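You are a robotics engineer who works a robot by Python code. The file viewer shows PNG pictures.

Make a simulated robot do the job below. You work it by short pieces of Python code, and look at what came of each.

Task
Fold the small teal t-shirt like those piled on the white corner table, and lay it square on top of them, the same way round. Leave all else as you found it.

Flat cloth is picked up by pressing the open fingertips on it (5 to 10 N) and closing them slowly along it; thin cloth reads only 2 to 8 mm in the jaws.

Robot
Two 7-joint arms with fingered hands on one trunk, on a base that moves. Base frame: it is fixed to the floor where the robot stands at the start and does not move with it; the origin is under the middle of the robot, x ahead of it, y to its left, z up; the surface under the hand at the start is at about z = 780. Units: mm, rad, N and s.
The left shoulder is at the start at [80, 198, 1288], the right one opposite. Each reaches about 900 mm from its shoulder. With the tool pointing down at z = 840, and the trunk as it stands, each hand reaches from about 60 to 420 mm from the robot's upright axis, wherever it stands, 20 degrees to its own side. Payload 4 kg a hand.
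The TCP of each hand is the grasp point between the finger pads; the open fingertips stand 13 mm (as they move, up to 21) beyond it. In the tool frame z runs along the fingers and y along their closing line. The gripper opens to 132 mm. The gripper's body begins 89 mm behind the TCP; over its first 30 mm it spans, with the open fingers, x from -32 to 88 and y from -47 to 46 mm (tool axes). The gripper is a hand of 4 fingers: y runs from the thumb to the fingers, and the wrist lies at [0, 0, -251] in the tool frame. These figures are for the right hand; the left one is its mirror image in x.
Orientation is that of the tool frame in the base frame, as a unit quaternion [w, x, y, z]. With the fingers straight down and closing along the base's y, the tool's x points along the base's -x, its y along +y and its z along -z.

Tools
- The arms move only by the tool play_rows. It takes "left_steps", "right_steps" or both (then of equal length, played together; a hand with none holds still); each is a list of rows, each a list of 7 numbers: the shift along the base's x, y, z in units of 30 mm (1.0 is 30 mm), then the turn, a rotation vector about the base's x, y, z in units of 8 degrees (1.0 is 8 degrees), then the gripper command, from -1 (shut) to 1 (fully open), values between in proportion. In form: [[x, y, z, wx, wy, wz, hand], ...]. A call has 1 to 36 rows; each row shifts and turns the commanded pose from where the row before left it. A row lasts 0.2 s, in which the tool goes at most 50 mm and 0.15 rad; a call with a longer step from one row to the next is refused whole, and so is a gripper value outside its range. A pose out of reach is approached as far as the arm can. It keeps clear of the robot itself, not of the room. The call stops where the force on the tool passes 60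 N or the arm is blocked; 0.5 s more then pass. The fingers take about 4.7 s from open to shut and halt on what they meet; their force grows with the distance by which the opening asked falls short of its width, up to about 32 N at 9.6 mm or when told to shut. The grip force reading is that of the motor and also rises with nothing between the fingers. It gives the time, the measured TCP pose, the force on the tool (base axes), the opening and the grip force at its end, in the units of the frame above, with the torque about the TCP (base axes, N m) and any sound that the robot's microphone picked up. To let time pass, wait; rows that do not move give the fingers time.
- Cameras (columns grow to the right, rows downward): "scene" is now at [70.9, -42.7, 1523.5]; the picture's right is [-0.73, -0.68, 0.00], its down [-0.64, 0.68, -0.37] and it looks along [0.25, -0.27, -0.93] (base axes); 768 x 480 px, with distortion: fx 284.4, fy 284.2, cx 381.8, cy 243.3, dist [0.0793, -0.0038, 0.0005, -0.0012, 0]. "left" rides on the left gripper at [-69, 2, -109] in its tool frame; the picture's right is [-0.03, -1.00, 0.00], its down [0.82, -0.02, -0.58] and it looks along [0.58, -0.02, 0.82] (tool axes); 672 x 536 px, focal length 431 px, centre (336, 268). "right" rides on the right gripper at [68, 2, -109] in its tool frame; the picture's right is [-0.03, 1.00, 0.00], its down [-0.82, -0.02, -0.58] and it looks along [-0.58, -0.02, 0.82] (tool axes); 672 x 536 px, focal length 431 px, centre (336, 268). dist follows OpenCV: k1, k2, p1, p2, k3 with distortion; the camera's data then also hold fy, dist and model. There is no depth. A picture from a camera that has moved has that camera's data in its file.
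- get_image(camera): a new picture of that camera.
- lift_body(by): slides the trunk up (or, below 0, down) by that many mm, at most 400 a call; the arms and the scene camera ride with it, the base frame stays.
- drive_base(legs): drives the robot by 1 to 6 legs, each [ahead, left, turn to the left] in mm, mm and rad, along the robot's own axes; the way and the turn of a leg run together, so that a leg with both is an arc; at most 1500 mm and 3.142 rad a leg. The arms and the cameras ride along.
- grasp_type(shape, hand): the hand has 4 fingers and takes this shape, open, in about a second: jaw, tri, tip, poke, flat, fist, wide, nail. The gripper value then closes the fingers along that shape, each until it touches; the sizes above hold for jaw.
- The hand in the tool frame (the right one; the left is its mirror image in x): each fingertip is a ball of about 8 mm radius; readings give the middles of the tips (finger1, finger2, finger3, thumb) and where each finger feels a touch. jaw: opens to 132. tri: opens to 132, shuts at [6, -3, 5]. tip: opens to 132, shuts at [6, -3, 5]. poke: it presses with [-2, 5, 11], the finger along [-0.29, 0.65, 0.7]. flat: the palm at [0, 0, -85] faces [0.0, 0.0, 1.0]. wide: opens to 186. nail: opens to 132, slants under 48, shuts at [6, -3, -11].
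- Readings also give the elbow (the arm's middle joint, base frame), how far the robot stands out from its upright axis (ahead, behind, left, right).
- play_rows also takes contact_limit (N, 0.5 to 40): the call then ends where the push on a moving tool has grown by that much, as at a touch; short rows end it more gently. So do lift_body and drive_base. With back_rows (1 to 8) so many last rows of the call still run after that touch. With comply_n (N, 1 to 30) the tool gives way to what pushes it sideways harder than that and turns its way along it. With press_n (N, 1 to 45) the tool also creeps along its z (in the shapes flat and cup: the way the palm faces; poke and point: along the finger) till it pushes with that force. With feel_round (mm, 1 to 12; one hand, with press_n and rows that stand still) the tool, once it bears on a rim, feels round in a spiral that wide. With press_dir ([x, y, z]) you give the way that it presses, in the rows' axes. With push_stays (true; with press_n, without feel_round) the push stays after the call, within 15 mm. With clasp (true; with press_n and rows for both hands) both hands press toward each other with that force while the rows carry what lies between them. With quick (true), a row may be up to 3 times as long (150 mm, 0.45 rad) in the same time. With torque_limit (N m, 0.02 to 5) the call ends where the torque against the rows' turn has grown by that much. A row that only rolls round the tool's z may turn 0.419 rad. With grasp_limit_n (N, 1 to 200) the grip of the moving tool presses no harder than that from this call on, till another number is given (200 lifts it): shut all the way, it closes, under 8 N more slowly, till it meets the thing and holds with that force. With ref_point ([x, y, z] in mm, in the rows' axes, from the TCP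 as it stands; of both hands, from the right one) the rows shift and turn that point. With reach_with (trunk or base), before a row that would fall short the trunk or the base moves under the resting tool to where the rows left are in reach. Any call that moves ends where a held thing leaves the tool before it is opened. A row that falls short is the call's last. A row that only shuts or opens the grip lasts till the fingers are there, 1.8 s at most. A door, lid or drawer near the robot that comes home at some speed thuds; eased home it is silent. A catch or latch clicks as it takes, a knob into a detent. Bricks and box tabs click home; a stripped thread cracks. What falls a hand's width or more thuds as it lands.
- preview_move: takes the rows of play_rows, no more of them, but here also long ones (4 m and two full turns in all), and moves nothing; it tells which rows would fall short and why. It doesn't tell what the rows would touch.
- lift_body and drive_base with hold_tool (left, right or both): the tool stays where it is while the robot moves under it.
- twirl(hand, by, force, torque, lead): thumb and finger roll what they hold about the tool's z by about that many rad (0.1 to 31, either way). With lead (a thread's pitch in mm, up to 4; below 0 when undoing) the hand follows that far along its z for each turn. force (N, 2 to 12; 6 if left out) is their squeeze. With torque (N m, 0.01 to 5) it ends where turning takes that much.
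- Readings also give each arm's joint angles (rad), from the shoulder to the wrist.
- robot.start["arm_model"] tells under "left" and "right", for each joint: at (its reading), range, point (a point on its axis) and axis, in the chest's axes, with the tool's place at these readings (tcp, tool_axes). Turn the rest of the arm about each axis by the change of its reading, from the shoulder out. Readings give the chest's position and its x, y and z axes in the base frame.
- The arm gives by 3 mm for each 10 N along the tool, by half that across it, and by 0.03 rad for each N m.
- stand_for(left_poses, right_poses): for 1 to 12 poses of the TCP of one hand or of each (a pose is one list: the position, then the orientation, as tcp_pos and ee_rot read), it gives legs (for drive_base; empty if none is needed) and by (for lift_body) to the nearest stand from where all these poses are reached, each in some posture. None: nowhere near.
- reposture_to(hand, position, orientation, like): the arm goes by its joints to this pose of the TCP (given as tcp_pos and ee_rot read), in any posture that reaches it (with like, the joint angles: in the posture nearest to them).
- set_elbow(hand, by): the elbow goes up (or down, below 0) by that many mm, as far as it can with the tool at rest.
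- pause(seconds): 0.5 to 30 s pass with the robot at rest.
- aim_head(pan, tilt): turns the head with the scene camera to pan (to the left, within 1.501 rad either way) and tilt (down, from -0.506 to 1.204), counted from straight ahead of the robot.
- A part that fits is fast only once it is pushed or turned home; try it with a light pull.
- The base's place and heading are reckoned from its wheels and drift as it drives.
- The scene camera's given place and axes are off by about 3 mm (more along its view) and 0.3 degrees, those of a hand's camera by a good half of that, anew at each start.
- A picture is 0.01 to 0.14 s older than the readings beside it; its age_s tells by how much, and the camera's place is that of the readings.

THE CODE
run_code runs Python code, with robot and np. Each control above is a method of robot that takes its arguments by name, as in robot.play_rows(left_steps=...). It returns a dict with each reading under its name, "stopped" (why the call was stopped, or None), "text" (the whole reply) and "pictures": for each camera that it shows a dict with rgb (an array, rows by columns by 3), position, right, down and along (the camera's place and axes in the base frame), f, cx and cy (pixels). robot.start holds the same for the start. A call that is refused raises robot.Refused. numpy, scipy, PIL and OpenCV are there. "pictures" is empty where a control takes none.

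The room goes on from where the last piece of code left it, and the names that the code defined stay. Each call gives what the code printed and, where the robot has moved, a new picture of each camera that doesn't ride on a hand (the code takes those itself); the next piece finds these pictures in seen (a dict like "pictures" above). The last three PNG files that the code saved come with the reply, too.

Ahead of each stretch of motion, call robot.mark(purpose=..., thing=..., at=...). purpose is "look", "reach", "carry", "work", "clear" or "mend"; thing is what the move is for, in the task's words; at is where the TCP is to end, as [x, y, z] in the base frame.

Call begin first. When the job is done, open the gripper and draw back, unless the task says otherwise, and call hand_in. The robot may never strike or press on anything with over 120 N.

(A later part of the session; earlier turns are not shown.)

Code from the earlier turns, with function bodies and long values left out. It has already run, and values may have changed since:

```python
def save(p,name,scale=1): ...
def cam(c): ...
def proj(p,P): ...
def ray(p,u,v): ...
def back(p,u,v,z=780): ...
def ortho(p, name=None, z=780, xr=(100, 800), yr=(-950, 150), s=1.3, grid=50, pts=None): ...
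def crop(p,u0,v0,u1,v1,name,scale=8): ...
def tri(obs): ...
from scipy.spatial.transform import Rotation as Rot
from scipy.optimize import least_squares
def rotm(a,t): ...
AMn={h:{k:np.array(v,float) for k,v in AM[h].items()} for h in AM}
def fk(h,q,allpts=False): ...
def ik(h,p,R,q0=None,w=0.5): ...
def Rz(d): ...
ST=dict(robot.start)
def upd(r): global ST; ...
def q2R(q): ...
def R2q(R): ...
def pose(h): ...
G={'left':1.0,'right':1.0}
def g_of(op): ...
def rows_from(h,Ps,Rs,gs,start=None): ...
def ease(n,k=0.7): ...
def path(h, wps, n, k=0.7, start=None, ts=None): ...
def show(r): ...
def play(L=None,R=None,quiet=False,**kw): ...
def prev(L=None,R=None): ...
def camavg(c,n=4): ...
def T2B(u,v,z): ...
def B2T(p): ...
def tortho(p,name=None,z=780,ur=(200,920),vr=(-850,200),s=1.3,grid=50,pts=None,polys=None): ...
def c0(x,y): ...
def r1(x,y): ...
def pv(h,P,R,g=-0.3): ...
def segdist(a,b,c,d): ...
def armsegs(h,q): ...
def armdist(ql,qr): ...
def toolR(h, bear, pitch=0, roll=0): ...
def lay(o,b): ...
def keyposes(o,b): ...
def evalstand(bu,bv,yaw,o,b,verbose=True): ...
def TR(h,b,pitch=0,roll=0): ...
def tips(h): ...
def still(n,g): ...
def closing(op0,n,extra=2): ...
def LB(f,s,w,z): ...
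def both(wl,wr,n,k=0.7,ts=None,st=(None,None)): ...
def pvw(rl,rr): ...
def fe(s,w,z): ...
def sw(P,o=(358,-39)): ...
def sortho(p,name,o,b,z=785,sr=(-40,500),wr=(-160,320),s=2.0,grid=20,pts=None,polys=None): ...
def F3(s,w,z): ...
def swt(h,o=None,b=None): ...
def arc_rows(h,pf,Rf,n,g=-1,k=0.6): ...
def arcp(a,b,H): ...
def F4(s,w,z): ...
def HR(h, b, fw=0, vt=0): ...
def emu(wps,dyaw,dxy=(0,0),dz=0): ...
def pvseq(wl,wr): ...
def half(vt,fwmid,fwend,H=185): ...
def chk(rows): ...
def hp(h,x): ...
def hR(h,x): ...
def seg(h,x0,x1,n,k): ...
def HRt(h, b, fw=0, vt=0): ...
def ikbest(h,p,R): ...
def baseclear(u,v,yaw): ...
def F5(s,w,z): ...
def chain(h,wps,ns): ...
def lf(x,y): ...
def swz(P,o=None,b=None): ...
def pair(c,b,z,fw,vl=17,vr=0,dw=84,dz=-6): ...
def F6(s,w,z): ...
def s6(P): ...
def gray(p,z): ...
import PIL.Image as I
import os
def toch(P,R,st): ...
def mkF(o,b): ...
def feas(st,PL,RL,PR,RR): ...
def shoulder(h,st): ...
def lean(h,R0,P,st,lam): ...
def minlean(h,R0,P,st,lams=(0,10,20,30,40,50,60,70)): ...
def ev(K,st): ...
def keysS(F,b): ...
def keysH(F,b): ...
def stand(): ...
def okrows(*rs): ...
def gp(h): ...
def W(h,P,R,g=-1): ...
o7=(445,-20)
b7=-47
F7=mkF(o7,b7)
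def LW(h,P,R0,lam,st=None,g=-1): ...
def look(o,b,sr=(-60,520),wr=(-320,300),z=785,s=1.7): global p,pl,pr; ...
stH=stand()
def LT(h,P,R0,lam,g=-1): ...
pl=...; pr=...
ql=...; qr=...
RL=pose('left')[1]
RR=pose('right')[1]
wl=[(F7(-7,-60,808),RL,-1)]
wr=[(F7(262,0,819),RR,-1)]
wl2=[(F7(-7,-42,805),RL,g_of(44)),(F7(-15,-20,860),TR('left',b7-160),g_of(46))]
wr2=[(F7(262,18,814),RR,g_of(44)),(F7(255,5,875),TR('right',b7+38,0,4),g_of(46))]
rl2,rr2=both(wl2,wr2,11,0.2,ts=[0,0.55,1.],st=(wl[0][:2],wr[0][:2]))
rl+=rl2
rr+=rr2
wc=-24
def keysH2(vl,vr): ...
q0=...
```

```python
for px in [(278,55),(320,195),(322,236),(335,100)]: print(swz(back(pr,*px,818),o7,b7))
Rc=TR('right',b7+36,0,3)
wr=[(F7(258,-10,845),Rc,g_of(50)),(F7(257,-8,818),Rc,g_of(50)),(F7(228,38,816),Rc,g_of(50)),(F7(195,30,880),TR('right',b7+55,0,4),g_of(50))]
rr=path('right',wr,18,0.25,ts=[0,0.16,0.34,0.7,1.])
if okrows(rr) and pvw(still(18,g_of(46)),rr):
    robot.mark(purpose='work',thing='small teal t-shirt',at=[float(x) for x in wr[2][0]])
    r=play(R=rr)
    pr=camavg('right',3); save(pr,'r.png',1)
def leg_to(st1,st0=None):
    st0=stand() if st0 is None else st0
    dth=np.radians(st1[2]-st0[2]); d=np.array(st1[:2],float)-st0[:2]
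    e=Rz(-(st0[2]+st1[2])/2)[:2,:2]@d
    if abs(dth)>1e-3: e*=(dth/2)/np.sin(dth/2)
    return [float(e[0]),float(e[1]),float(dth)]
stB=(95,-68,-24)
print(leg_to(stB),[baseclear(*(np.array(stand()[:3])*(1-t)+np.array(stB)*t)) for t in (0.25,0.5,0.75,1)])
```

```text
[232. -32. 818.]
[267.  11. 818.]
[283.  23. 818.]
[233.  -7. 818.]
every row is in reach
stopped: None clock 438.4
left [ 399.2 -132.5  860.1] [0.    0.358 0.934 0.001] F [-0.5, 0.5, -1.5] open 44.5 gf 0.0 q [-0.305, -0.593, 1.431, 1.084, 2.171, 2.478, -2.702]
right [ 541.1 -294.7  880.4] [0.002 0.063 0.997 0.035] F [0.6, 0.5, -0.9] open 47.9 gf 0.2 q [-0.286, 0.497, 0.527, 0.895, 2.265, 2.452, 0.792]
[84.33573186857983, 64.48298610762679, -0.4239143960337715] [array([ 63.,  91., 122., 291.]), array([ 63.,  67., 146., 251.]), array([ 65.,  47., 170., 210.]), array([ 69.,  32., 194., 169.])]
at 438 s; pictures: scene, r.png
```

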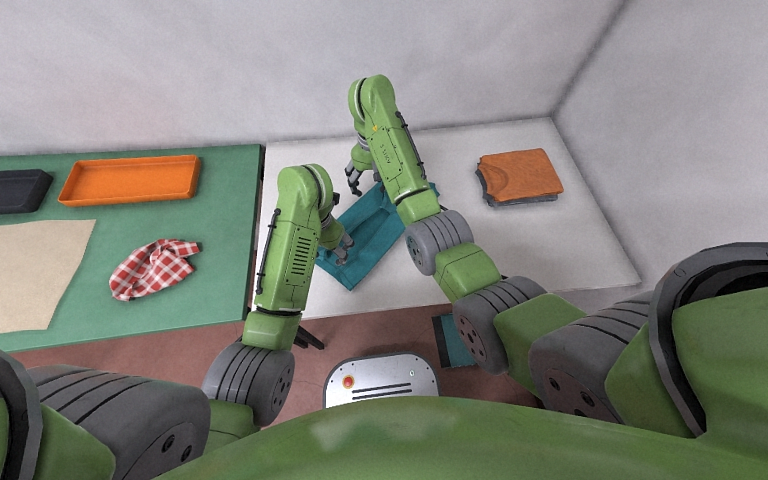

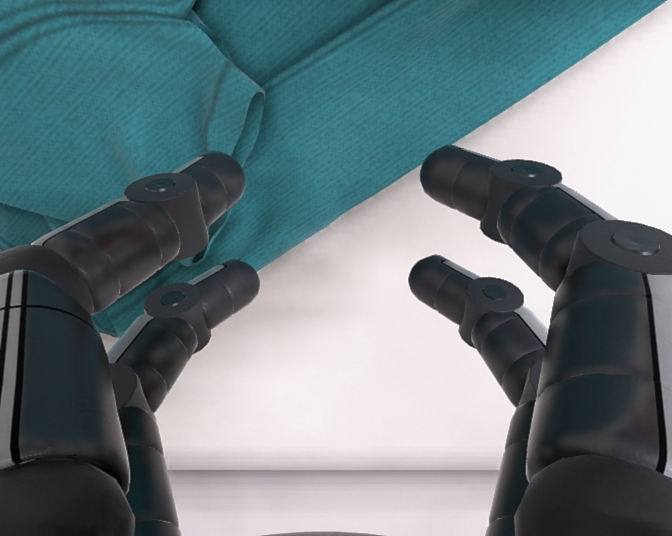

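```python
robot.mark(purpose='reach',thing='small teal t-shirt',at=[float(x) for x in F7(-38,wc+57,797)])
r=upd(robot.lift_body(by=65,hold_tool='both')); show(r)
if not r['stopped']:
    r=upd(robot.drive_base(legs=[leg_to(stB)],hold_tool='both')); show(r)
stH=stand(); print(stH,baseclear(*stH[:3]))
p=camavg('scene',10); sortho(p,'so.png',o7,b7,z=792,sr=(-100,460),wr=(-240,160),s=2.0,grid=40)
```

```text
stopped: None clock 440.6
left [ 399.4 -132.2  859.7] [-0.002  0.359  0.933  0.001] F [0.0, 0.2, 0.2] open 44.5 gf 0.0 q [-0.304, -0.565, 1.304, 1.068, 2.318, 2.272, -2.559]
right [ 541.2 -295.2  879.9] [0.002 0.063 0.997 0.035] F [1.6, 0.2, -0.7] open 47.9 gf 0.0 q [-0.284, 0.463, 0.534, 0.775, 2.438, 2.194, 0.956]
stopped: None clock 444.7
left [ 398.4 -130.3  860.3] [-0.004  0.36   0.933  0.002] F [0.0, 0.0, 0.7] open 44.5 gf 0.0 q [-0.113, -1.175, 1.243, 1.698, 2.353, 2.22, -2.299]
right [ 540.8 -292.3  880.2] [0.    0.063 0.997 0.034] F [-0.3, -1.4, -0.3] open 47.9 gf 0.1 q [-0.658, 0.393, 0.581, 0.824, 2.403, 2.248, 0.878]
(95.02295363104818, -70.3182642222607, -24.2340878640268, 1317.8) [ 67.  34. 192. 169.]
at 445 s; pictures: scene, so.png
```

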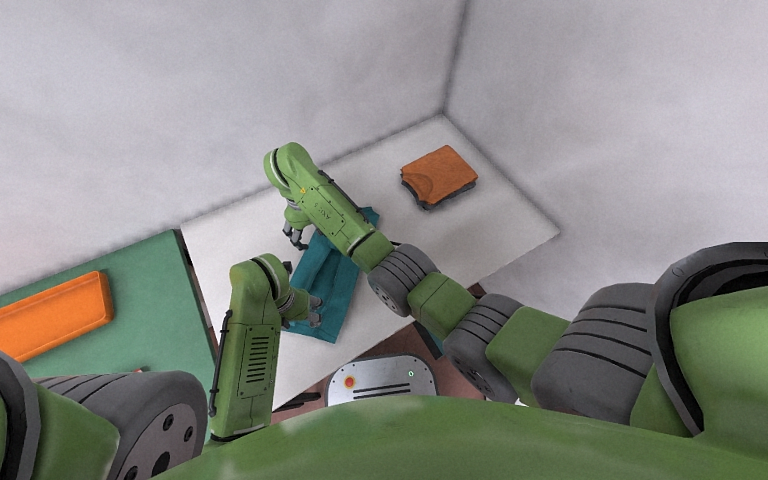

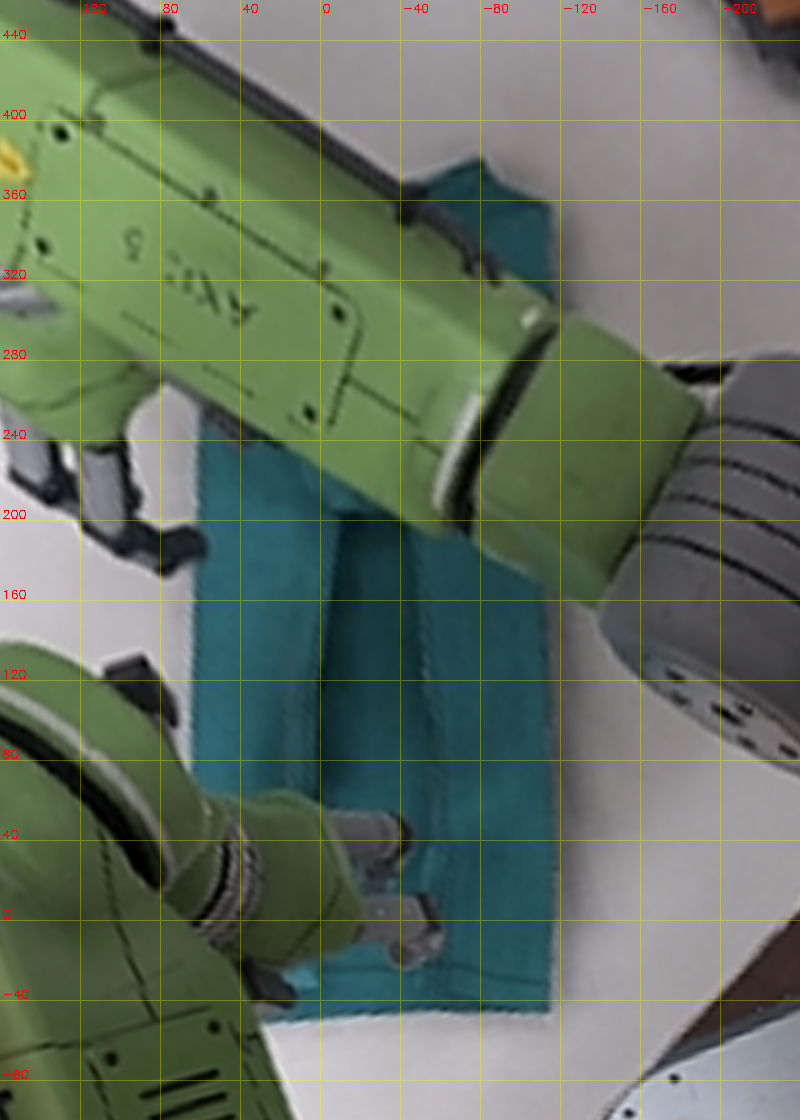

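```python
wl=[(F7(-32,22,868),HR('left',b7-30,0,3),g_of(42)),(F7(-42,33,850),HR('left',b7,0,4),g_of(40))]
wr=[(F7(70,-75,885),TR('right',b7+75,0,4),g_of(44)),(F7(-42,-83,850),HR('right',b7,0,4),g_of(40))]
ql=np.array(ST['left_joint angles']); qr=np.array(ST['right_joint angles'])
for a,b_ in zip(wl,wr):
    ql,e1=ik('left',*toch(a[0],a[1],stH),ql); qr,e2=ik('right',*toch(b_[0],b_[1],stH),qr); print(round(e1,1),round(e2,1),np.round(ql,2),np.round(qr,2),round(armdist(ql,qr)))
rl,rr=both(wl,wr,15,0.5,ts=[0,0.55,1.])
print(chk(rl),chk(rr))
if okrows(rl,rr) and pvw(rl,rr):
    robot.mark(purpose='reach',thing='small teal t-shirt',at=[float(x) for x in F7(-40,wc+57,797)])
    r=play(rl,rr)
    look(o7,b7,sr=(-100,460),wr=(-240,160),z=792,s=2.0)
    print(armdist(np.array(ST['left_joint angles']),np.array(ST['right_joint angles'])))
```

```text
0.0 0.0 [ 0.15 -1.1   1.23  1.69  2.28  2.37 -1.95] [-0.8  -0.31  1.06  1.18  2.21  2.53  0.48] 148
0.0 0.0 [ 0.26 -1.02  1.08  1.74  2.33  2.34 -1.52] [-1.14 -0.44  0.94  1.4   2.3   2.31  0.69] 118
(np.float64(6.5), np.float64(0.109)) (np.float64(23.2), np.float64(0.054))
left hand would fall short: row 8, 9 (row 8: the arm would meet the robot's body; short by 4.0 mm and 0.105 rad; another posture of the arm reaches the last pose; with reach_with the robot looks for a place from which the rows are in reach)
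at 445 s; pictures: scene
```

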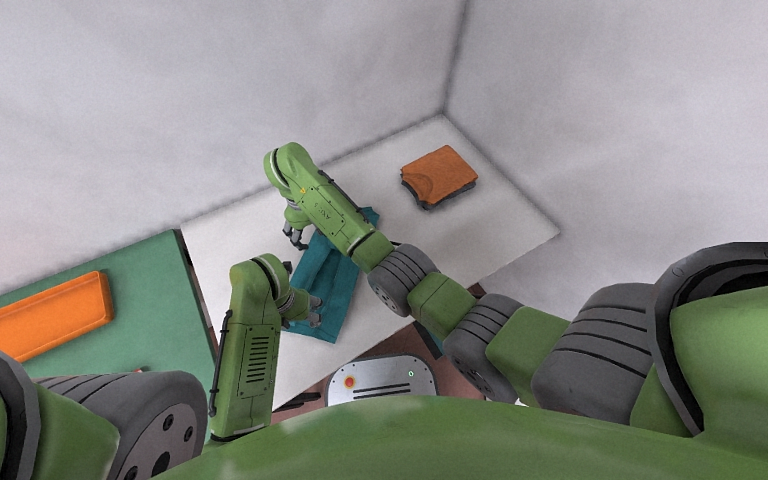

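```python
print(ST['left_elbow'],ST['right_elbow'])
def ikfix(h,p_,R_,q0,j,val):
    m=AMn[h]; lo,hi=m['range'][:,0]-0.03,m['range'][:,1]+0.03
    def f(q):
        a,B=fk(h,q); return np.r_[a-p_,300*Rot.from_matrix(B@R_.T).as_rotvec(),300*(q[j]-val)]
    s=least_squares(f,np.clip(q0,lo+1e-3,hi-1e-3),bounds=(lo,hi)); return s.x,np.linalg.norm(s.fun)
q0=np.array(ST['left_joint angles'])
for nm,(P,R_) in [('now',pose('left')),('hover',wl[1][:2]),('pinch',(F7(-40,33,795),HR('left',b7,0,4)))]:
    for j2 in (-1.17,-1.0,-0.85,-0.7,-0.55,-0.4):
        q,e=ikfix('left',*toch(P,R_,stH),q0,1,j2); pts=fk('left',q,True)[2]
        print(nm,j2,round(e,1),np.round(q,2),np.round(pts[2]),np.round(pts[3]))
```

```text
[185.0, 88.0, 1088.0] [233.0, -301.0, 1098.0]
now -1.17 0.0 [-0.1  -1.17  1.24  1.69  2.35  2.22 -2.3 ] [-76. 215. -66.] [ -28.  210. -231.]
now -1.0 0.0 [-0.1  -1.    1.01  1.84  2.24  2.38 -2.41] [-62. 213. -91.] [ -24.  209. -258.]
now -0.85 0.0 [-0.1  -0.85  0.8   1.98  2.14  2.53 -2.52] [ -47.  212. -111.] [ -20.  209. -281.]
now -0.7 0.0 [-0.1  -0.7   0.58  2.12  2.01  2.68 -2.65] [ -29.  210. -129.] [ -14.  208. -300.]
now -0.55 0.0 [-0.1  -0.55  0.34  2.26  1.85  2.86 -2.81] [  -9.  208. -143.] [  -9.  208. -315.]
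now -0.4 5.5 [-0.1  -0.4   0.05  2.42  1.81  2.89 -2.84] [  13.  206. -155.] [ -10.  208. -325.]
hover -1.17 0.0 [ 0.26 -1.17  1.29  1.6   2.42  2.21 -1.43] [-71. 159. -66.] [ -17.  173. -228.]
hover -1.0 0.0 [ 0.26 -1.    1.05  1.76  2.31  2.37 -1.53] [-58. 162. -91.] [ -15.  174. -257.]
hover -0.85 0.0 [ 0.26 -0.85  0.83  1.91  2.21  2.51 -1.63] [ -44.  166. -111.] [ -11.  174. -279.]
hover -0.7 0.0 [ 0.26 -0.7   0.61  2.05  2.08  2.67 -1.76] [ -26.  171. -129.] [  -7.  176. -299.]
hover -0.55 0.0 [ 0.26 -0.55  0.36  2.2   1.93  2.84 -1.9 ] [  -7.  176. -143.] [  -2.  177. -315.]
hover -0.4 4.9 [ 0.26 -0.4   0.08  2.35  1.88  2.89 -1.95] [  15.  182. -155.] [  -3.  177. -325.]
pinch -1.17 0.0 [ 0.26 -1.17  1.32  1.39  2.57  1.93 -1.28] [-72. 160. -66.] [ -13.  175. -226.]
pinch -1.0 0.0 [ 0.26 -1.    1.05  1.59  2.49  2.07 -1.35] [-59. 163. -91.] [ -16.  174. -257.]
pinch -0.85 0.0 [ 0.26 -0.85  0.81  1.76  2.43  2.19 -1.42] [ -44.  167. -111.] [ -16.  174. -280.]
pinch -0.7 0.0 [ 0.26 -0.7   0.56  1.92  2.36  2.3  -1.48] [ -26.  171. -129.] [ -15.  174. -300.]
pinch -0.55 0.0 [ 0.26 -0.55  0.3   2.08  2.3   2.38 -1.54] [  -7.  176. -143.] [ -13.  174. -315.]
pinch -0.4 0.0 [ 0.26 -0.4   0.03  2.23  2.26  2.44 -1.58] [  15.  182. -155.] [ -12.  175. -324.]
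at 445 s; pictures: none, as the robot has not moved
```

```python
robot.mark(purpose='reach',thing='small teal t-shirt',at=[float(x) for x in F7(-40,wc+57,797)])
r=upd(robot.set_elbow(hand='left',by=-62)); show(r); stH=stand()
wl=[(F7(-32,22,855),HR('left',b7-30,0,3),g_of(42)),(F7(-42,33,842),HR('left',b7,0,4),g_of(40))]
wr=[(F7(70,-78,880),TR('right',b7+75,0,5),g_of(44)),(F7(-42,-83,842),HR('right',b7,0,5),g_of(40))]
rl,rr=both(wl,wr,15,0.5,ts=[0,0.55,1.])
if okrows(rl,rr) and pvw(rl,rr):
    r=play(rl,rr)
    look(o7,b7,sr=(-100,460),wr=(-240,160),z=792,s=2.0)
    print(armdist(np.array(ST['left_joint angles']),np.array(ST['right_joint angles'])))
```

```text
stopped: None clock 445.6
left [ 398.9 -130.3  860.2] [-0.004  0.36   0.933  0.002] F [-0.3, 0.5, 0.7] open 44.5 gf 0.1 q [-0.112, -1.143, 1.206, 1.728, 2.328, 2.257, -2.323]
right [ 541.3 -292.4  880. ] [0.    0.063 0.997 0.034] F [0.3, -1.0, -0.3] open 47.9 gf 0.1 q [-0.658, 0.384, 0.613, 0.799, 2.407, 2.243, 0.881]
every row is in reach
stopped: stopped in row 10 (left hand): the arm was blocked (arm near the robot's body); the commanded pose is now the measured one clock 448.4
left [427.7 -99.3 855.4] [-0.026  0.039  0.999  0.   ] F [-0.6, 0.8, 0.3] open 41.1 gf 0.0 q [0.134, -0.901, 0.929, 1.848, 2.196, 2.484, -2.063]
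right [ 392.4 -239.7  879.8] [-0.003 -0.099  0.994  0.043] F [-0.2, -0.3, -0.6] open 38.1 gf 3.1 q [-0.775, -0.332, 1.086, 1.154, 2.272, 2.466, 0.532]
153.9793124964941
at 448 s; hardest press of base, trunk or arm so far: 52 N; pictures: scene, hands.png, so.png
```

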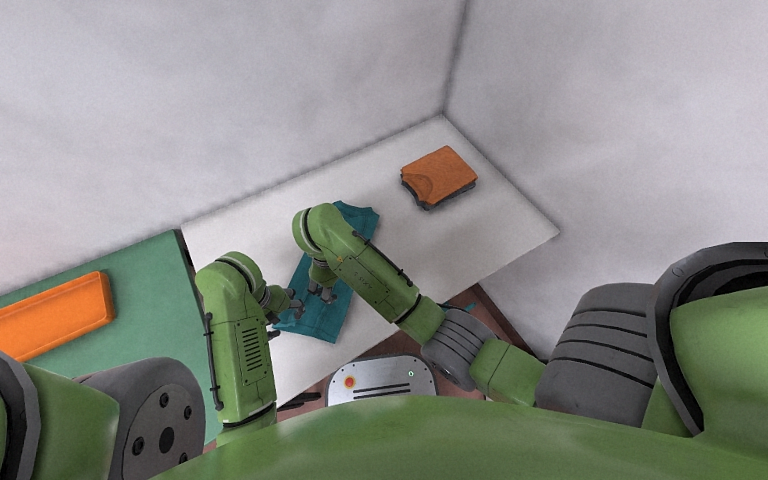

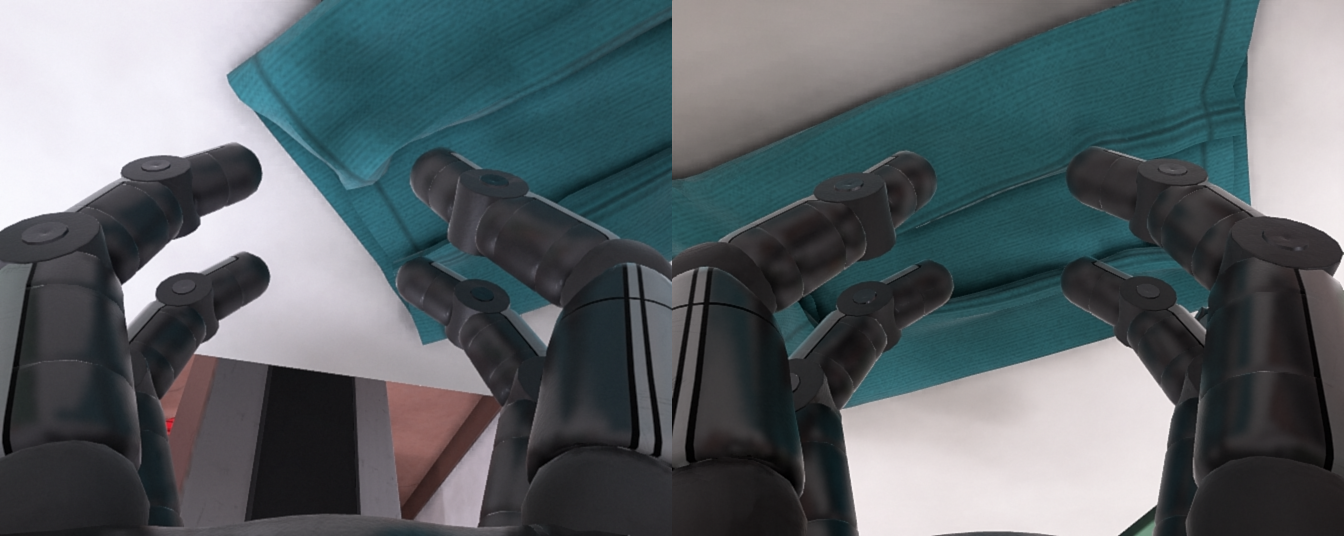

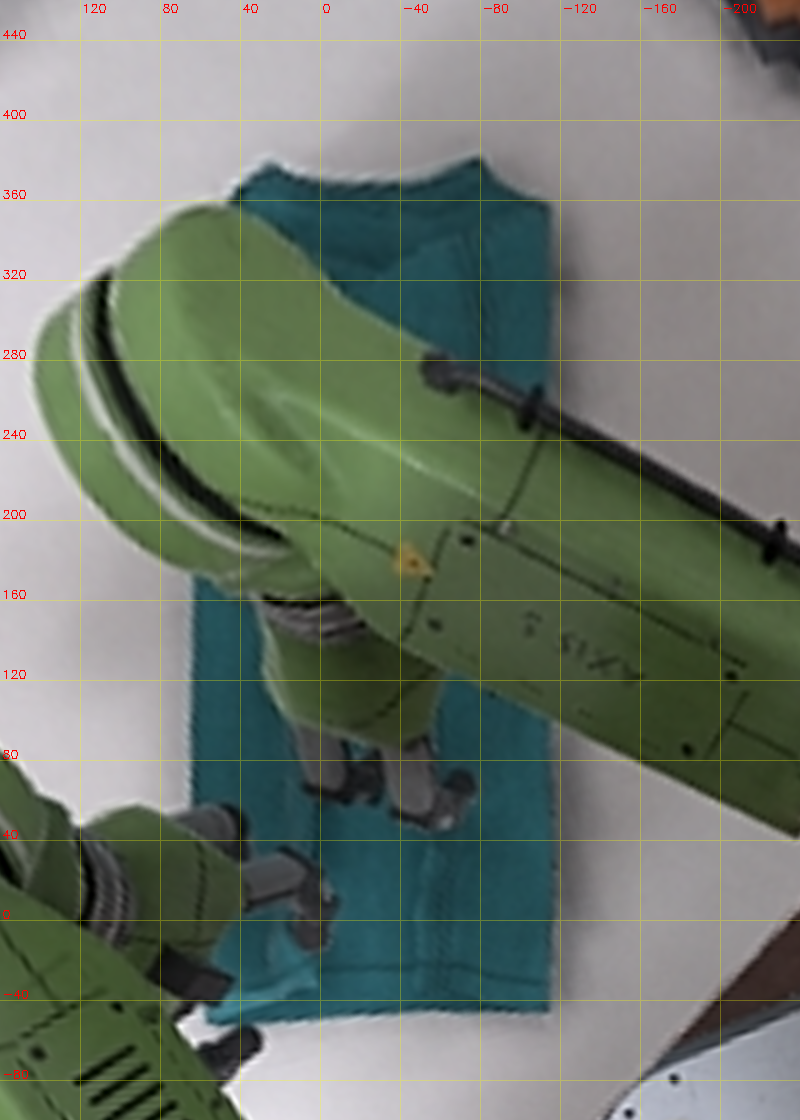

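```python
print(r['text'])
qb=np.array(ST['left_joint angles']); print(np.round(fk('left',qb,True)[2][:5]))
for nm,q in [('before drive end',[-0.113,-1.175,1.243,1.698,2.353,2.22,-2.299]),('old ok',[-0.07,-0.857,1.052,1.569,2.283,2.423,-0.438])]:
    print(nm,np.round(fk('left',np.array(q),True)[2][1:4]))
```

```text
clock: 448.4
left_tcp_pos: [427.7, -99.3, 855.4]
left_ee_rot: [-0.026, 0.039, 0.999, 0.0]
left_force: [-0.6, 0.8, 0.3]
left_wrist_torque: [-0.22, -0.16, 0.0]
left_opening: 41.1
left_gripper_force: 0.0
left_shape: jaw
left_fingertips: [[-17.5, 28.7, 4.9], [18.9, 29.2, 5.5], [17.8, -29.4, 4.6], [-19.3, -29.1, 4.7]]
left_joint angles: [0.134, -0.901, 0.929, 1.848, 2.196, 2.484, -2.063]
left_elbow: [182.0, 58.0, 1049.0]
right_tcp_pos: [392.4, -239.7, 879.8]
right_ee_rot: [-0.003, -0.099, 0.994, 0.043]
right_force: [-0.2, -0.3, -0.6]
right_wrist_torque: [-0.07, 0.29, 0.16]
right_opening: 38.1
right_gripper_force: 3.1
right_shape: jaw
right_fingertips: [[17.7, 25.1, 4.8], [-18.4, 24.4, 4.2], [-18.4, -24.9, 5.2], [18.3, -25.8, 4.6]]
right_joint angles: [-0.775, -0.332, 1.086, 1.154, 2.272, 2.466, 0.532]
right_elbow: [96.0, -287.0, 1064.0]
left joints allow a turn about the tool's z of: [0.175, -5.236]
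right joints allow a turn about the tool's z of: [2.793, -3.665]
the left upper arm leant on something, up to 54 N
trunk travel left (down, up): [-730.0, 110.0]
robot x, y, heading: [73.0, -92.8, -0.69]
stands out: [410.0, 280.0, 290.0, 320.0]
chest position: [74.1, -91.7, 1320.2]
chest axes: [[0.7743, -0.6328, -0.001], [0.6328, 0.7743, -0.0007], [0.0013, -0.0001, 1.0]]
head pan, tilt: [-0.12, 1.098]
hardest press of base, trunk or arm so far: 52 N
stops so far: 4
stopped in row 10 (left hand): the arm was blocked (arm near the robot's body); the commanded pose is now the measured one
[[  78.  199.  100.]
 [  78.  199.    0.]
 [ -52.  181. -104.]
 [ -12.  186. -271.]
 [  91.  200. -276.]]
before drive end [[  78.  199.    0.]
 [ -76.  216.  -65.]
 [ -29.  211. -230.]]
old ok [[  78.  199.    0.]
 [ -48.  208. -110.]
 [  20.  203. -268.]]
at 448 s; hardest press of base, trunk or arm so far: 52 N; pictures: none, as the robot has not moved
```

```python
robot.mark(purpose='mend',thing='small teal t-shirt',at=[float(x) for x in F7(-24,-2,856)])
rl=path('left',[(F7(-24,-2,856),HR('left',b7-32,0,2),g_of(42))],4,0.5)
r=play(L=rl); print([l for l in r['text'].split('\n') if 'leant' in l or 'press' in l])
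stB=(70,-76,-7)
for k in keysH2(4,5)[:2]:
    e,qs,d=feas(stB+(1320,),*k); print(np.round(e),round(d),np.round(qs[0],2),np.round(qs[1],2),np.round(fk('left',qs[0],True)[2][2:4]),np.round(fk('right',qs[1],True)[2][2:4]))
print(leg_to(stB),[baseclear(*(np.array(stand()[:3])*(1-t)+np.array(stB)*t)) for t in (0.25,0.5,0.75,1)])
```

```text
stopped: None clock 449.7
left [ 410.4 -116.6  856.6] [-0.017  0.037  0.999 -0.001] F [0.9, 0.6, 2.1] open 41.1 gf 0.1 q [0.009, -0.897, 0.881, 1.904, 2.204, 2.47, -1.92]
right [ 392.5 -239.2  879.8] [-0.002 -0.099  0.994  0.042] F [0.0, -0.7, -0.2] open 41.8 gf 0.0 q [-0.777, -0.33, 1.084, 1.152, 2.272, 2.464, 0.534]
['the left upper arm leant on something, up to 19 N', 'hardest press of base, trunk or arm so far: 52 N']
[0. 0.] 127 [-0.12 -0.55  0.79  1.53  2.38  2.28 -1.39] [-0.9  -0.31  0.44  1.72  2.37  2.2   0.83] [[  -9.  209. -143.]
 [  65.  200. -298.]] [[  47. -237. -159.]
 [  83. -191. -321.]]
[0. 0.] 130 [-0.32 -0.13  1.29  0.92  2.28  2.52 -1.33] [-0.43 -0.49  1.35  1.33  1.82  2.75 -0.14] [[  57.  206. -166.]
 [ 217.  153. -200.]] [[   7. -229. -148.]
 [ 144. -166. -230.]]
[-22.56880308378576, -12.202888794146313, 0.30079157680526447] [array([ 69.,  33., 185., 187.]), array([ 73.,  33., 177., 205.]), array([ 77.,  35., 167., 223.]), array([ 82.,  39., 157., 241.])]
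at 450 s; hardest press of base, trunk or arm so far: 52 N; pictures: scene
```

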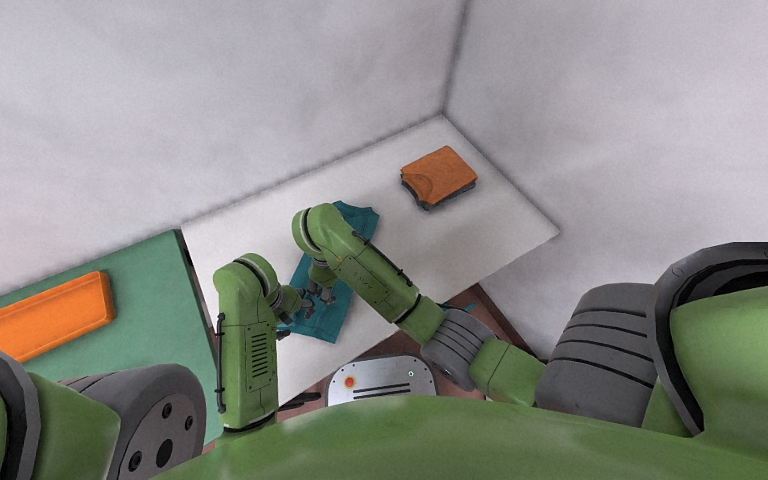

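```python
def warn(r): print([l for l in r['text'].split('\n') if 'leant' in l or 'bump' in l or 'touch' in l])
r=upd(robot.drive_base(legs=[leg_to(stB)],hold_tool='both')); show(r); warn(r)
stH=stand(); print(stH,baseclear(*stH[:3]))
wl=[(F7(-42,33,842),HR('left',b7,0,4),g_of(40))]
wr=[(F7(-42,-83,842),HR('right',b7,0,5),g_of(40))]
ql=np.array(ST['left_joint angles']); qr=np.array(ST['right_joint angles'])
for a,b_ in zip(wl,wr):
    ql,e1=ik('left',*toch(a[0],a[1],stH),ql); qr,e2=ik('right',*toch(b_[0],b_[1],stH),qr); print(round(e1,1),round(e2,1),np.round(ql,2),np.round(qr,2),round(armdist(ql,qr)),np.round(fk('left',ql,True)[2][2:4]),np.round(fk('right',qr,True)[2][2:5]))
rl=path('left',wl,8,0.6)+still(3,g_of(40)); rr=path('right',wr,11,0.6)
print(chk(rl),chk(rr),pvw(rl,rr))
```

```text
stopped: None clock 452.7
left [ 409.8 -116.6  856.7] [-0.017  0.038  0.999  0.001] F [-1.0, 0.8, 1.6] open 41.1 gf 0.0 q [-0.297, -0.641, 0.962, 1.599, 2.143, 2.541, -1.976]
right [ 391.7 -239.8  880.1] [-0.004 -0.098  0.994  0.046] F [-0.1, -0.3, 1.3] open 41.8 gf 0.1 q [-0.501, -0.478, 1.121, 1.283, 2.255, 2.503, 0.538]
[]
(71.89265567376634, -78.61581304148213, -6.64428355351053, 1320.2) [ 79.  39. 155. 240.]
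0.0 0.0 [-0.11 -0.57  0.83  1.64  2.19  2.54 -1.59] [-0.92 -0.57  0.96  1.49  2.34  2.23  0.83] 126 [[ -12.  209. -142.]
 [  66.  200. -294.]] [[  23. -269. -141.]
 [  82. -192. -283.]
 [ 144. -110. -289.]]
every row is in reach
(np.float64(7.1), np.float64(0.092)) (np.float64(15.2), np.float64(0.038)) True
at 453 s; hardest press of base, trunk or arm so far: 52 N; pictures: scene
```

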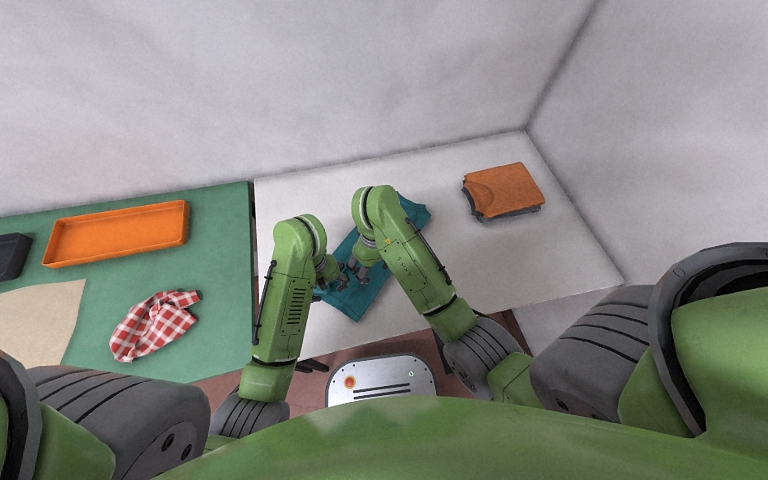

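```python
robot.mark(purpose='reach',thing='small teal t-shirt',at=[float(x) for x in F7(-40,wc+57,797)])
r=play(rl,rr); warn(r)
look(o7,b7,sr=(-100,460),wr=(-240,160),z=792,s=2.0)
sortho(pl,'o1.png',o7,b7,z=790,sr=(-90,30),wr=(-130,90),s=4.0); sortho(pr,'o2.png',o7,b7,z=790,sr=(-90,30),wr=(-130,90),s=4.0)
I.fromarray(np.vstack([np.array(I.open('o1.png').convert('RGB')),np.array(I.open('o2.png').convert('RGB'))])).save('o0.png'); os.utime('so.png'); os.utime('hands.png')
```

```text
stopped: None clock 455.3
left [433.4 -84.4 842.1] [-0.033 -0.238  0.971 -0.006] F [-1.2, -0.7, 0.3] open 39.4 gf 0.0 q [-0.12, -0.572, 0.836, 1.628, 2.211, 2.503, -1.552]
right [ 330.6 -138.4  842.3] [ 0.041 -0.237  0.971  0.012] F [-0.3, -2.7, -0.7] open 39.4 gf 0.0 q [-0.915, -0.574, 0.948, 1.487, 2.351, 2.218, 0.833]
[]
at 455 s; hardest press of base, trunk or arm so far: 52 N; pictures: scene, hands.png, o0.png, so.png
```

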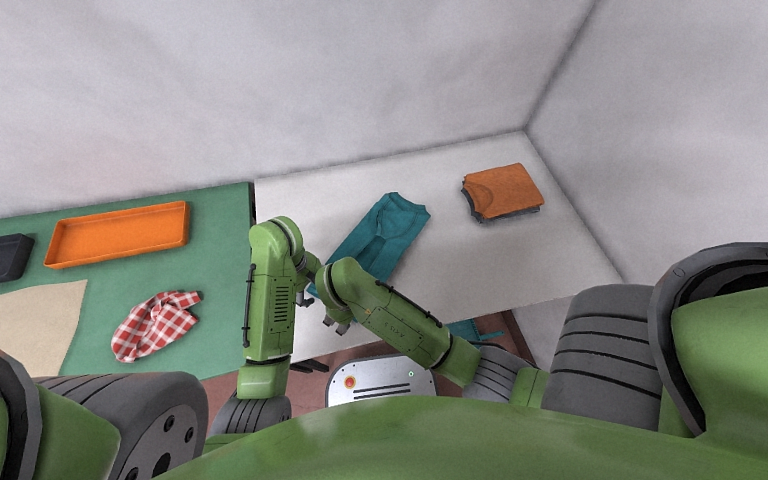

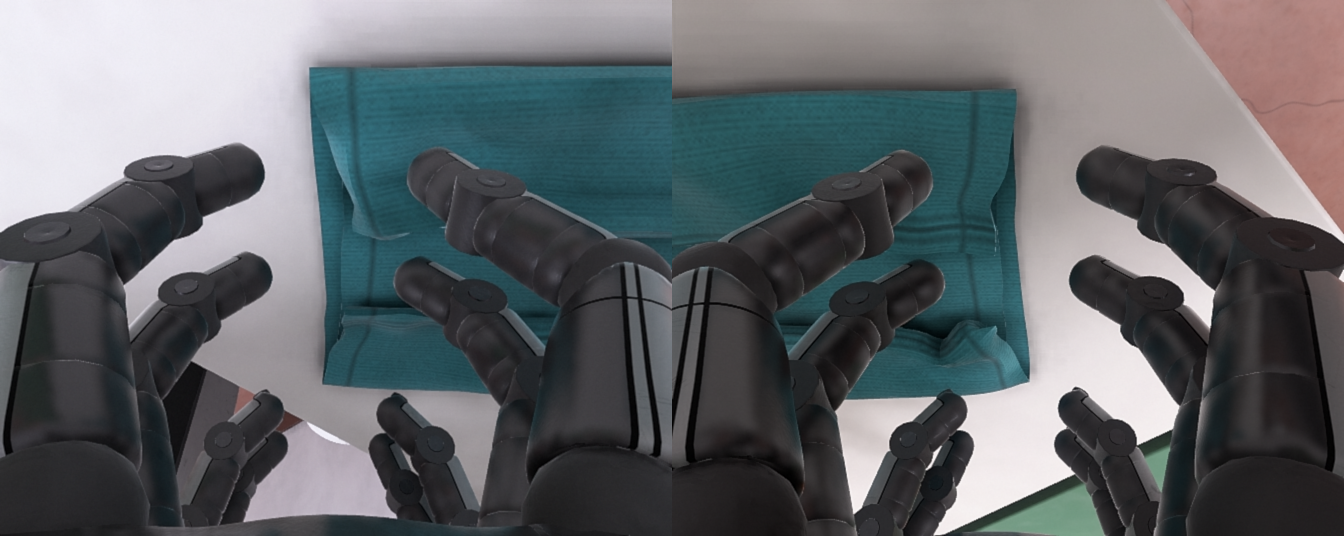

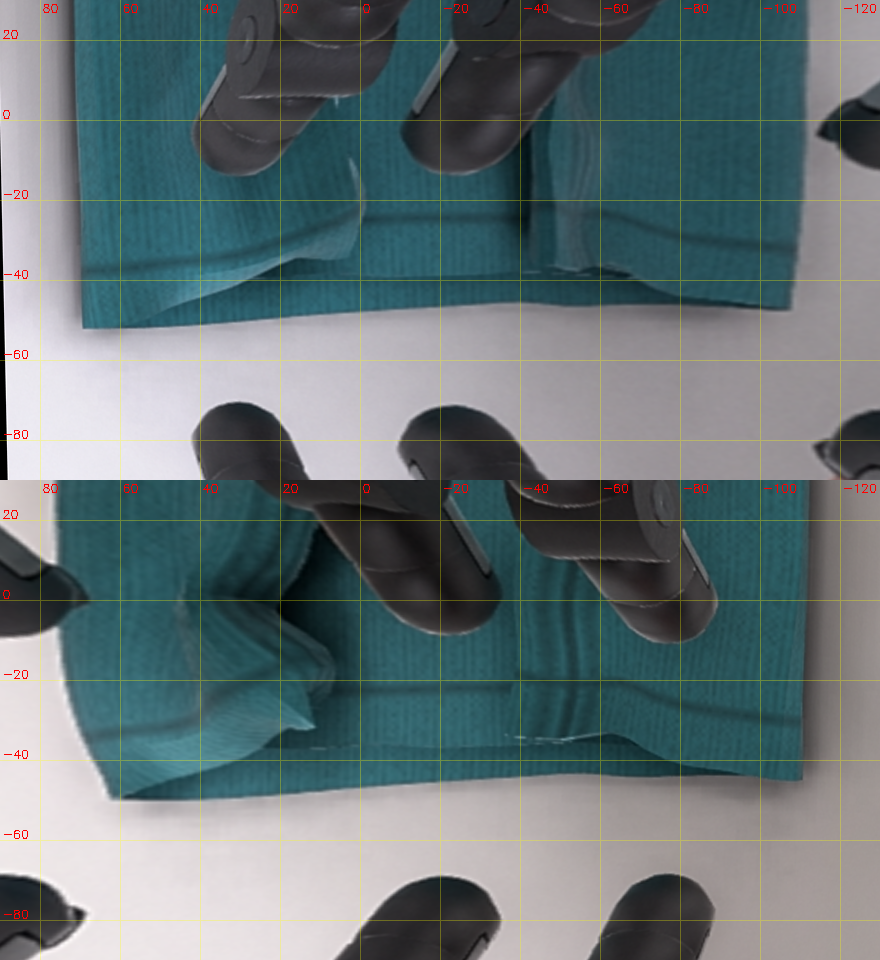

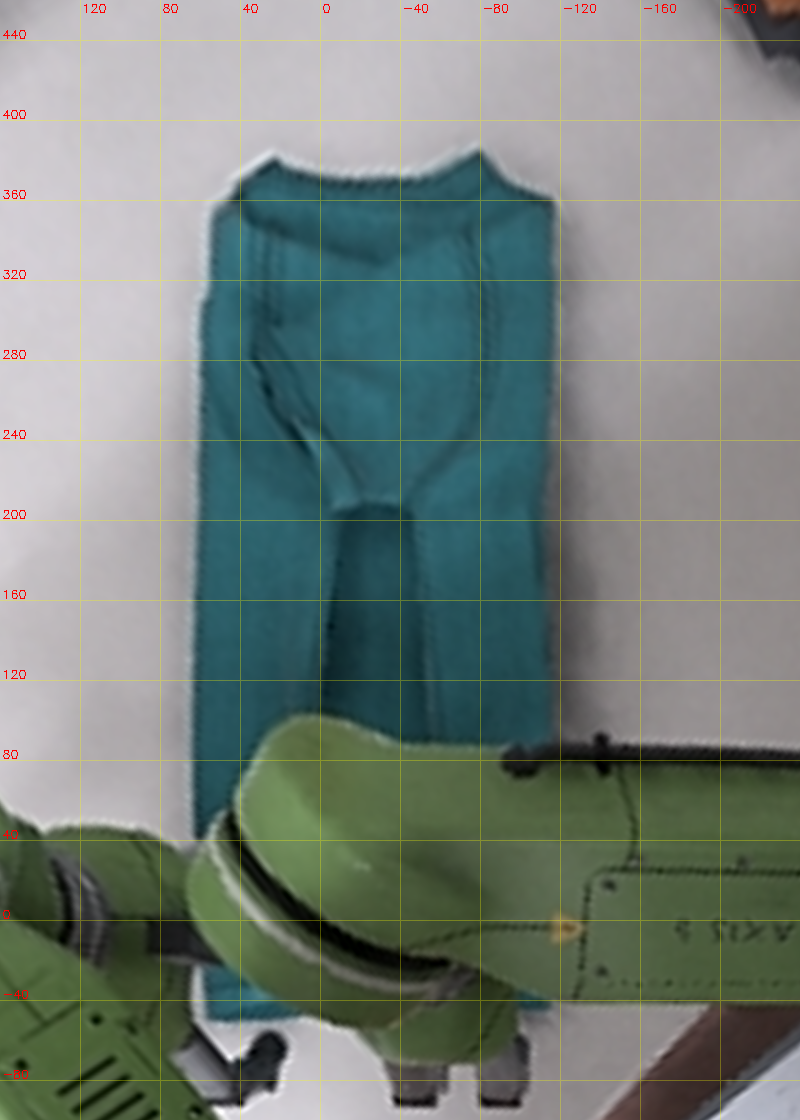

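```python
wl=[(F7(-42,37,806),HR('left',b7+2,0,3),g_of(36))]; wr=[(F7(-37,-78,806),HR('right',b7+1,0,3),g_of(36))]
rl,rr=both(wl,wr,6,0.7)
if okrows(rl,rr) and pvw(rl,rr):
    r=play(rl,rr); warn(r)
    if not r['stopped']: r=play(still(8,g_of(36)),still(8,g_of(36)),press_n=8); warn(r)
    if not r['stopped']: r=play(closing(36,7),closing(36,7),press_n=8); warn(r)
    print(swt('left',o7,b7),swt('right',o7,b7))
    look(o7,b7,sr=(-100,460),wr=(-240,160),z=792,s=2.0)
```

```text
every row is in reach
stopped: None clock 456.9
left [437.5 -82.3 806. ] [-0.025 -0.255  0.967 -0.008] F [-1.3, -0.4, 1.7] open 36.0 gf 0.1 q [-0.113, -0.511, 0.688, 1.637, 2.334, 2.323, -1.401]
right [ 338.1 -140.2  805.5] [ 0.026 -0.25   0.968  0.007] F [0.1, -0.5, 1.1] open 36.0 gf 0.0 q [-0.897, -0.494, 0.853, 1.407, 2.412, 2.121, 0.846]
[]
stopped: None clock 458.8
left [437.2 -82.7 797.8] [-0.023 -0.255  0.967 -0.011] F [-0.9, -0.3, 5.6] open 36.4 gf 0.1 q [-0.113, -0.501, 0.656, 1.635, 2.363, 2.278, -1.372]
right [ 338.7 -139.3  797.2] [ 0.027 -0.25   0.968  0.003] F [-1.0, -1.1, 7.2] open 37.7 gf 0.1 q [-0.902, -0.476, 0.827, 1.396, 2.424, 2.087, 0.871]
[]
stopped: None clock 462.5
left [436.9 -83.9 795. ] [-0.023 -0.257  0.966 -0.01 ] F [0.2, -2.0, 7.3] open 12.6 gf 31.9 q [-0.119, -0.496, 0.648, 1.634, 2.37, 2.265, -1.354]
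right [ 338.8 -139.3  794.6] [ 0.027 -0.251  0.968  0.006] F [1.2, -0.2, 7.1] open 13.9 gf 32.1 q [-0.899, -0.475, 0.82, 1.395, 2.436, 2.077, 0.873]
[]
[[-48.2  53.5 792.3]
 [-47.3  17.2 794.2]
 [-33.3  18.3 794. ]
 [-31.4  54.1 792.6]] [[-43.1 -95.  793.7]
 [-44.7 -58.7 793.5]
 [-30.8 -58.2 794.5]
 [-28.2 -94.2 791.8]]
at 463 s; hardest press of base, trunk or arm so far: 52 N; pictures: scene, hands.png, so.png
```

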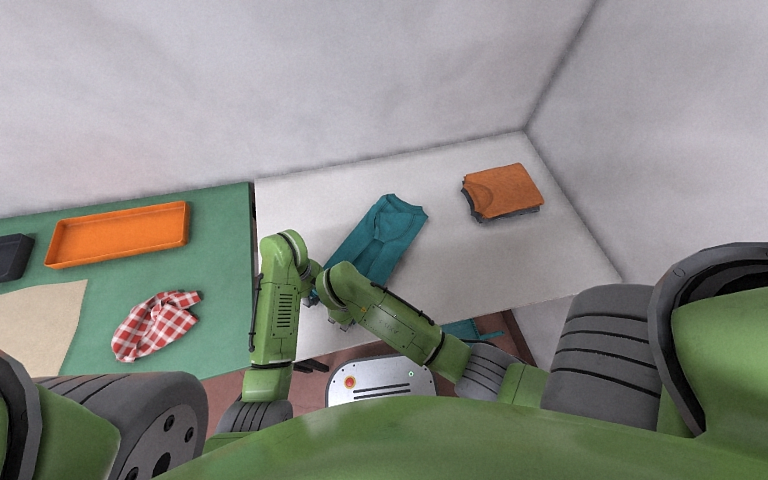

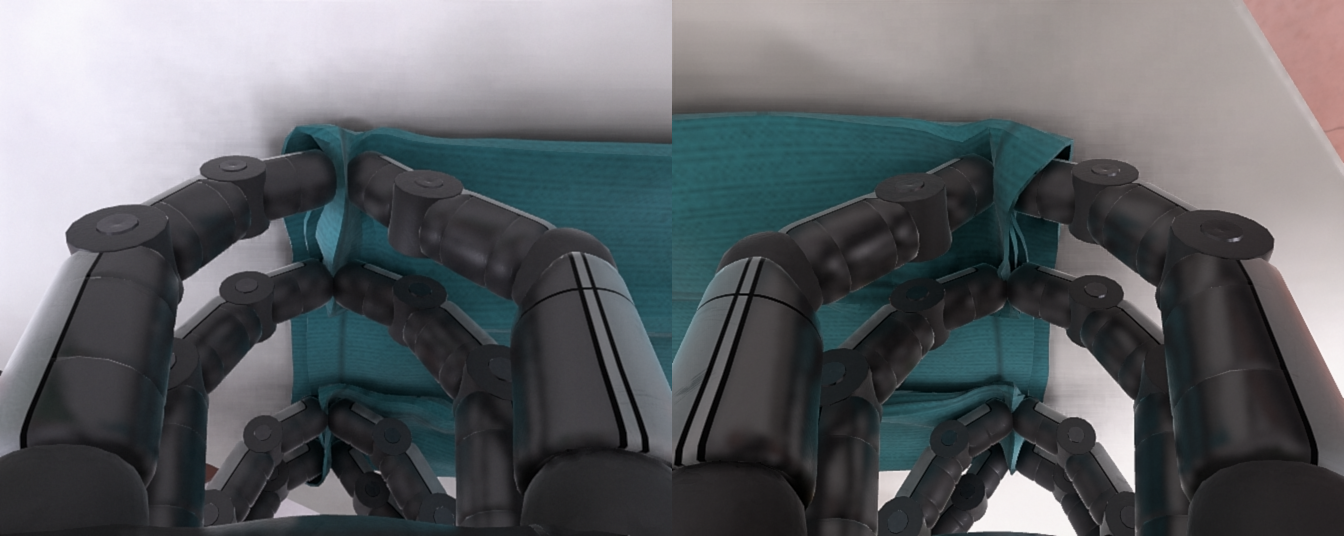

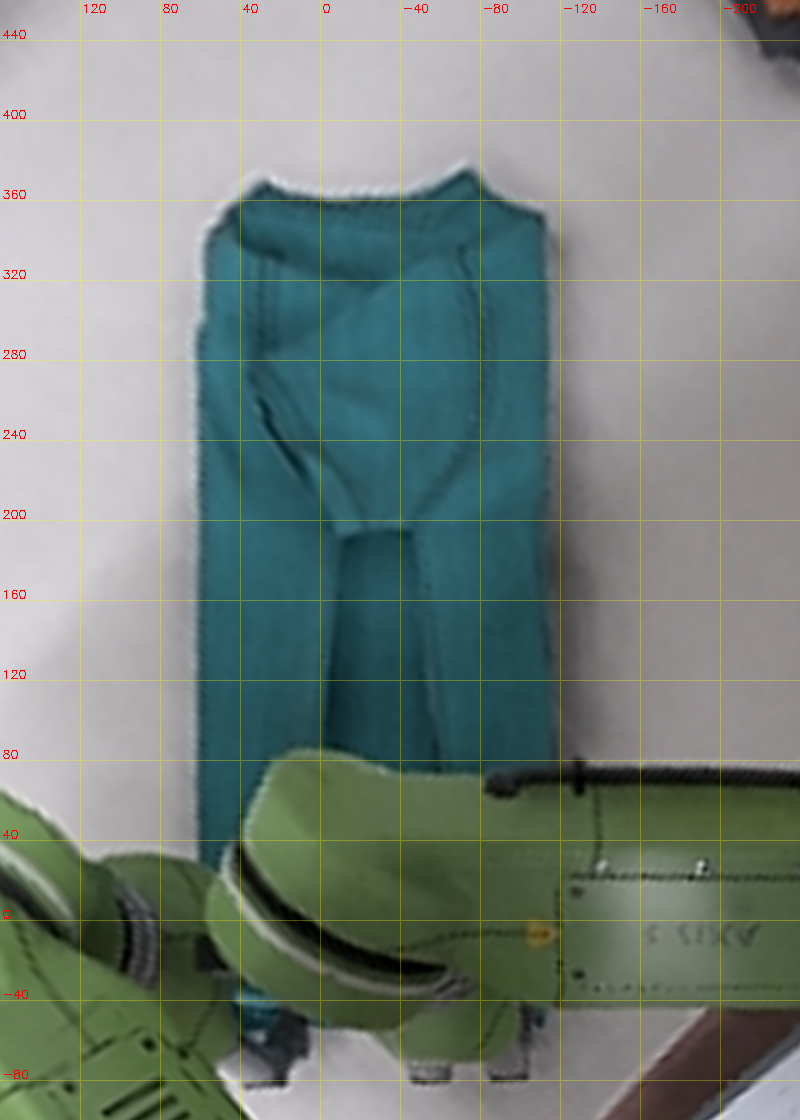

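```python
def trace(wl,wr,st,ql=None,qr=None):
    ql=np.array(ST['left_joint angles']) if ql is None else ql; qr=np.array(ST['right_joint angles']) if qr is None else qr
    for a,b_ in zip(wl,wr):
        ql,e1=ik('left',*toch(a[0],a[1],st),ql); qr,e2=ik('right',*toch(b_[0],b_[1],st),qr)
        print(round(e1,1),round(e2,1),np.round(ql,2),np.round(qr,2),round(armdist(ql,qr)),np.round(fk('left',ql,True)[2][2][:2]),np.round(fk('right',qr,True)[2][2][:2]))
    return ql,qr
stH=stand()
arc=[(-16,868,0,-21),(52,945,4,-22),(158,980,9,-22),(262,942,12,-22),(322,872,14,-22),(341,826,15,-22)]
wl=[(F7(s-2*(1-i/5),w+57,z),HR('left',b7+2*(1-i/5),fw,3),-1) for i,(s,z,fw,w) in enumerate(arc)]
wr=[(F7(s+2,w-57,z),HR('right',b7+1*(1-i/5),fw*0.6,3),-1) for i,(s,z,fw,w) in enumerate(arc)]
ql,qr=trace(wl,wr,stH)
rl,rr=both(wl,wr,30,0.55); print(chk(rl),chk(rr),pvw(rl,rr))
stC=(140,-112,-55,1300); print(baseclear(*stC[:3]))
K=[(F7(345,35,797),HR('left',b7,0,3),F7(345,-79,797),HR('right',b7,0,3)),
   (T2B(690,-450,1060),HR('left',-80,20,3),T2B(577,-470,1060),HR('right',-80,20,3)),
   (T2B(690,-705,1045),HR('left',-90,38,3),T2B(576,-705,1045),HR('right',-90,38,3)),
   (T2B(690,-600,940),HR('left',-90,22,3),T2B(576,-600,940),HR('right',-90,22,3)),
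   (T2B(690,-500,835),HR('left',-90,0,3),T2B(576,-500,835),HR('right',-90,0,3))]
e,qs,d=feas(stC,*K[0]); print(e,d)
trace([k[:2] for k in K],[k[2:] for k in K],stC,*qs)
```

```text
0.0 0.0 [-0.16 -0.57  0.98  1.53  2.15  2.57 -1.54] [-0.83 -0.58  1.08  1.4   2.28  2.34  0.65] 121 [-11. 213.] [  16. -264.]
0.0 0.0 [-0.24 -0.48  1.25  1.3   2.03  2.75 -1.6 ] [-0.66 -0.69  1.45  1.25  2.1   2.54  0.32] 125 [  4. 217.] [  -6. -262.]
0.0 0.0 [-0.33 -0.06  1.04  1.14  2.13  2.67 -1.43] [-0.4  -0.57  1.57  1.04  2.06  2.55  0.04] 125 [ 70. 202.] [  -6. -232.]
0.0 0.0 [-0.39  0.35  0.65  0.96  2.47  2.21 -1.05] [-0.19 -0.3   1.34  0.92  2.22  2.32  0.01] 125 [131. 177.] [  30. -206.]
0.0 0.0 [-0.42  0.63  0.32  0.72  2.72  1.74 -0.82] [-0.09 -0.1   1.06  0.82  2.41  2.01  0.11] 125 [169. 158.] [  61. -198.]
1.1 0.0 [-0.43  0.95 -0.21  0.75  2.83  1.49 -0.74] [-0.07 -0.01  0.91  0.77  2.49  1.84  0.19] 125 [203. 142.] [  76. -197.]
every row is in reach
(np.float64(24.9), np.float64(0.019)) (np.float64(24.9), np.float64(0.011)) True
[ 24.  42. 161.  44.]
[np.float64(0.0007595645116460036), np.float64(0.003308401135385615)] 124.4695313991176
0.0 0.0 [ 0.51 -0.16  0.8   1.14  2.38  2.25 -1.17] [-0.88  0.98 -0.02  0.42  2.7   1.61  0.25] 124 [ 55. 186.] [167. -89.]
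0.0 0.0 [ 0.24  0.12  1.24  0.87  2.35  2.61 -1.61] [-0.77  0.49  1.08  0.48  1.95  2.35  0.2 ] 119 [ 98. 204.] [ 135. -142.]
36.5 0.0 [-0.03  1.1  -0.21  1.19  2.83  1.88 -1.11] [-0.51  0.83  0.59  0.42  2.03  1.78  0.5 ] 91 [228. 195.] [ 186. -136.]
0.0 0.0 [ 0.06  0.95 -0.26  1.25  2.73  2.05 -1.31] [-0.58  0.66  0.61  0.47  2.21  1.88  0.55] 114 [215. 208.] [ 165. -140.]
0.0 0.0 [ 0.07  0.93 -0.36  1.13  2.42  2.17 -1.43] [-0.59  0.7   0.41  0.44  2.6   1.81  0.63] 109 [213. 208.] [ 168. -137.]
at 463 s; hardest press of base, trunk or arm so far: 52 N; pictures: scene
```

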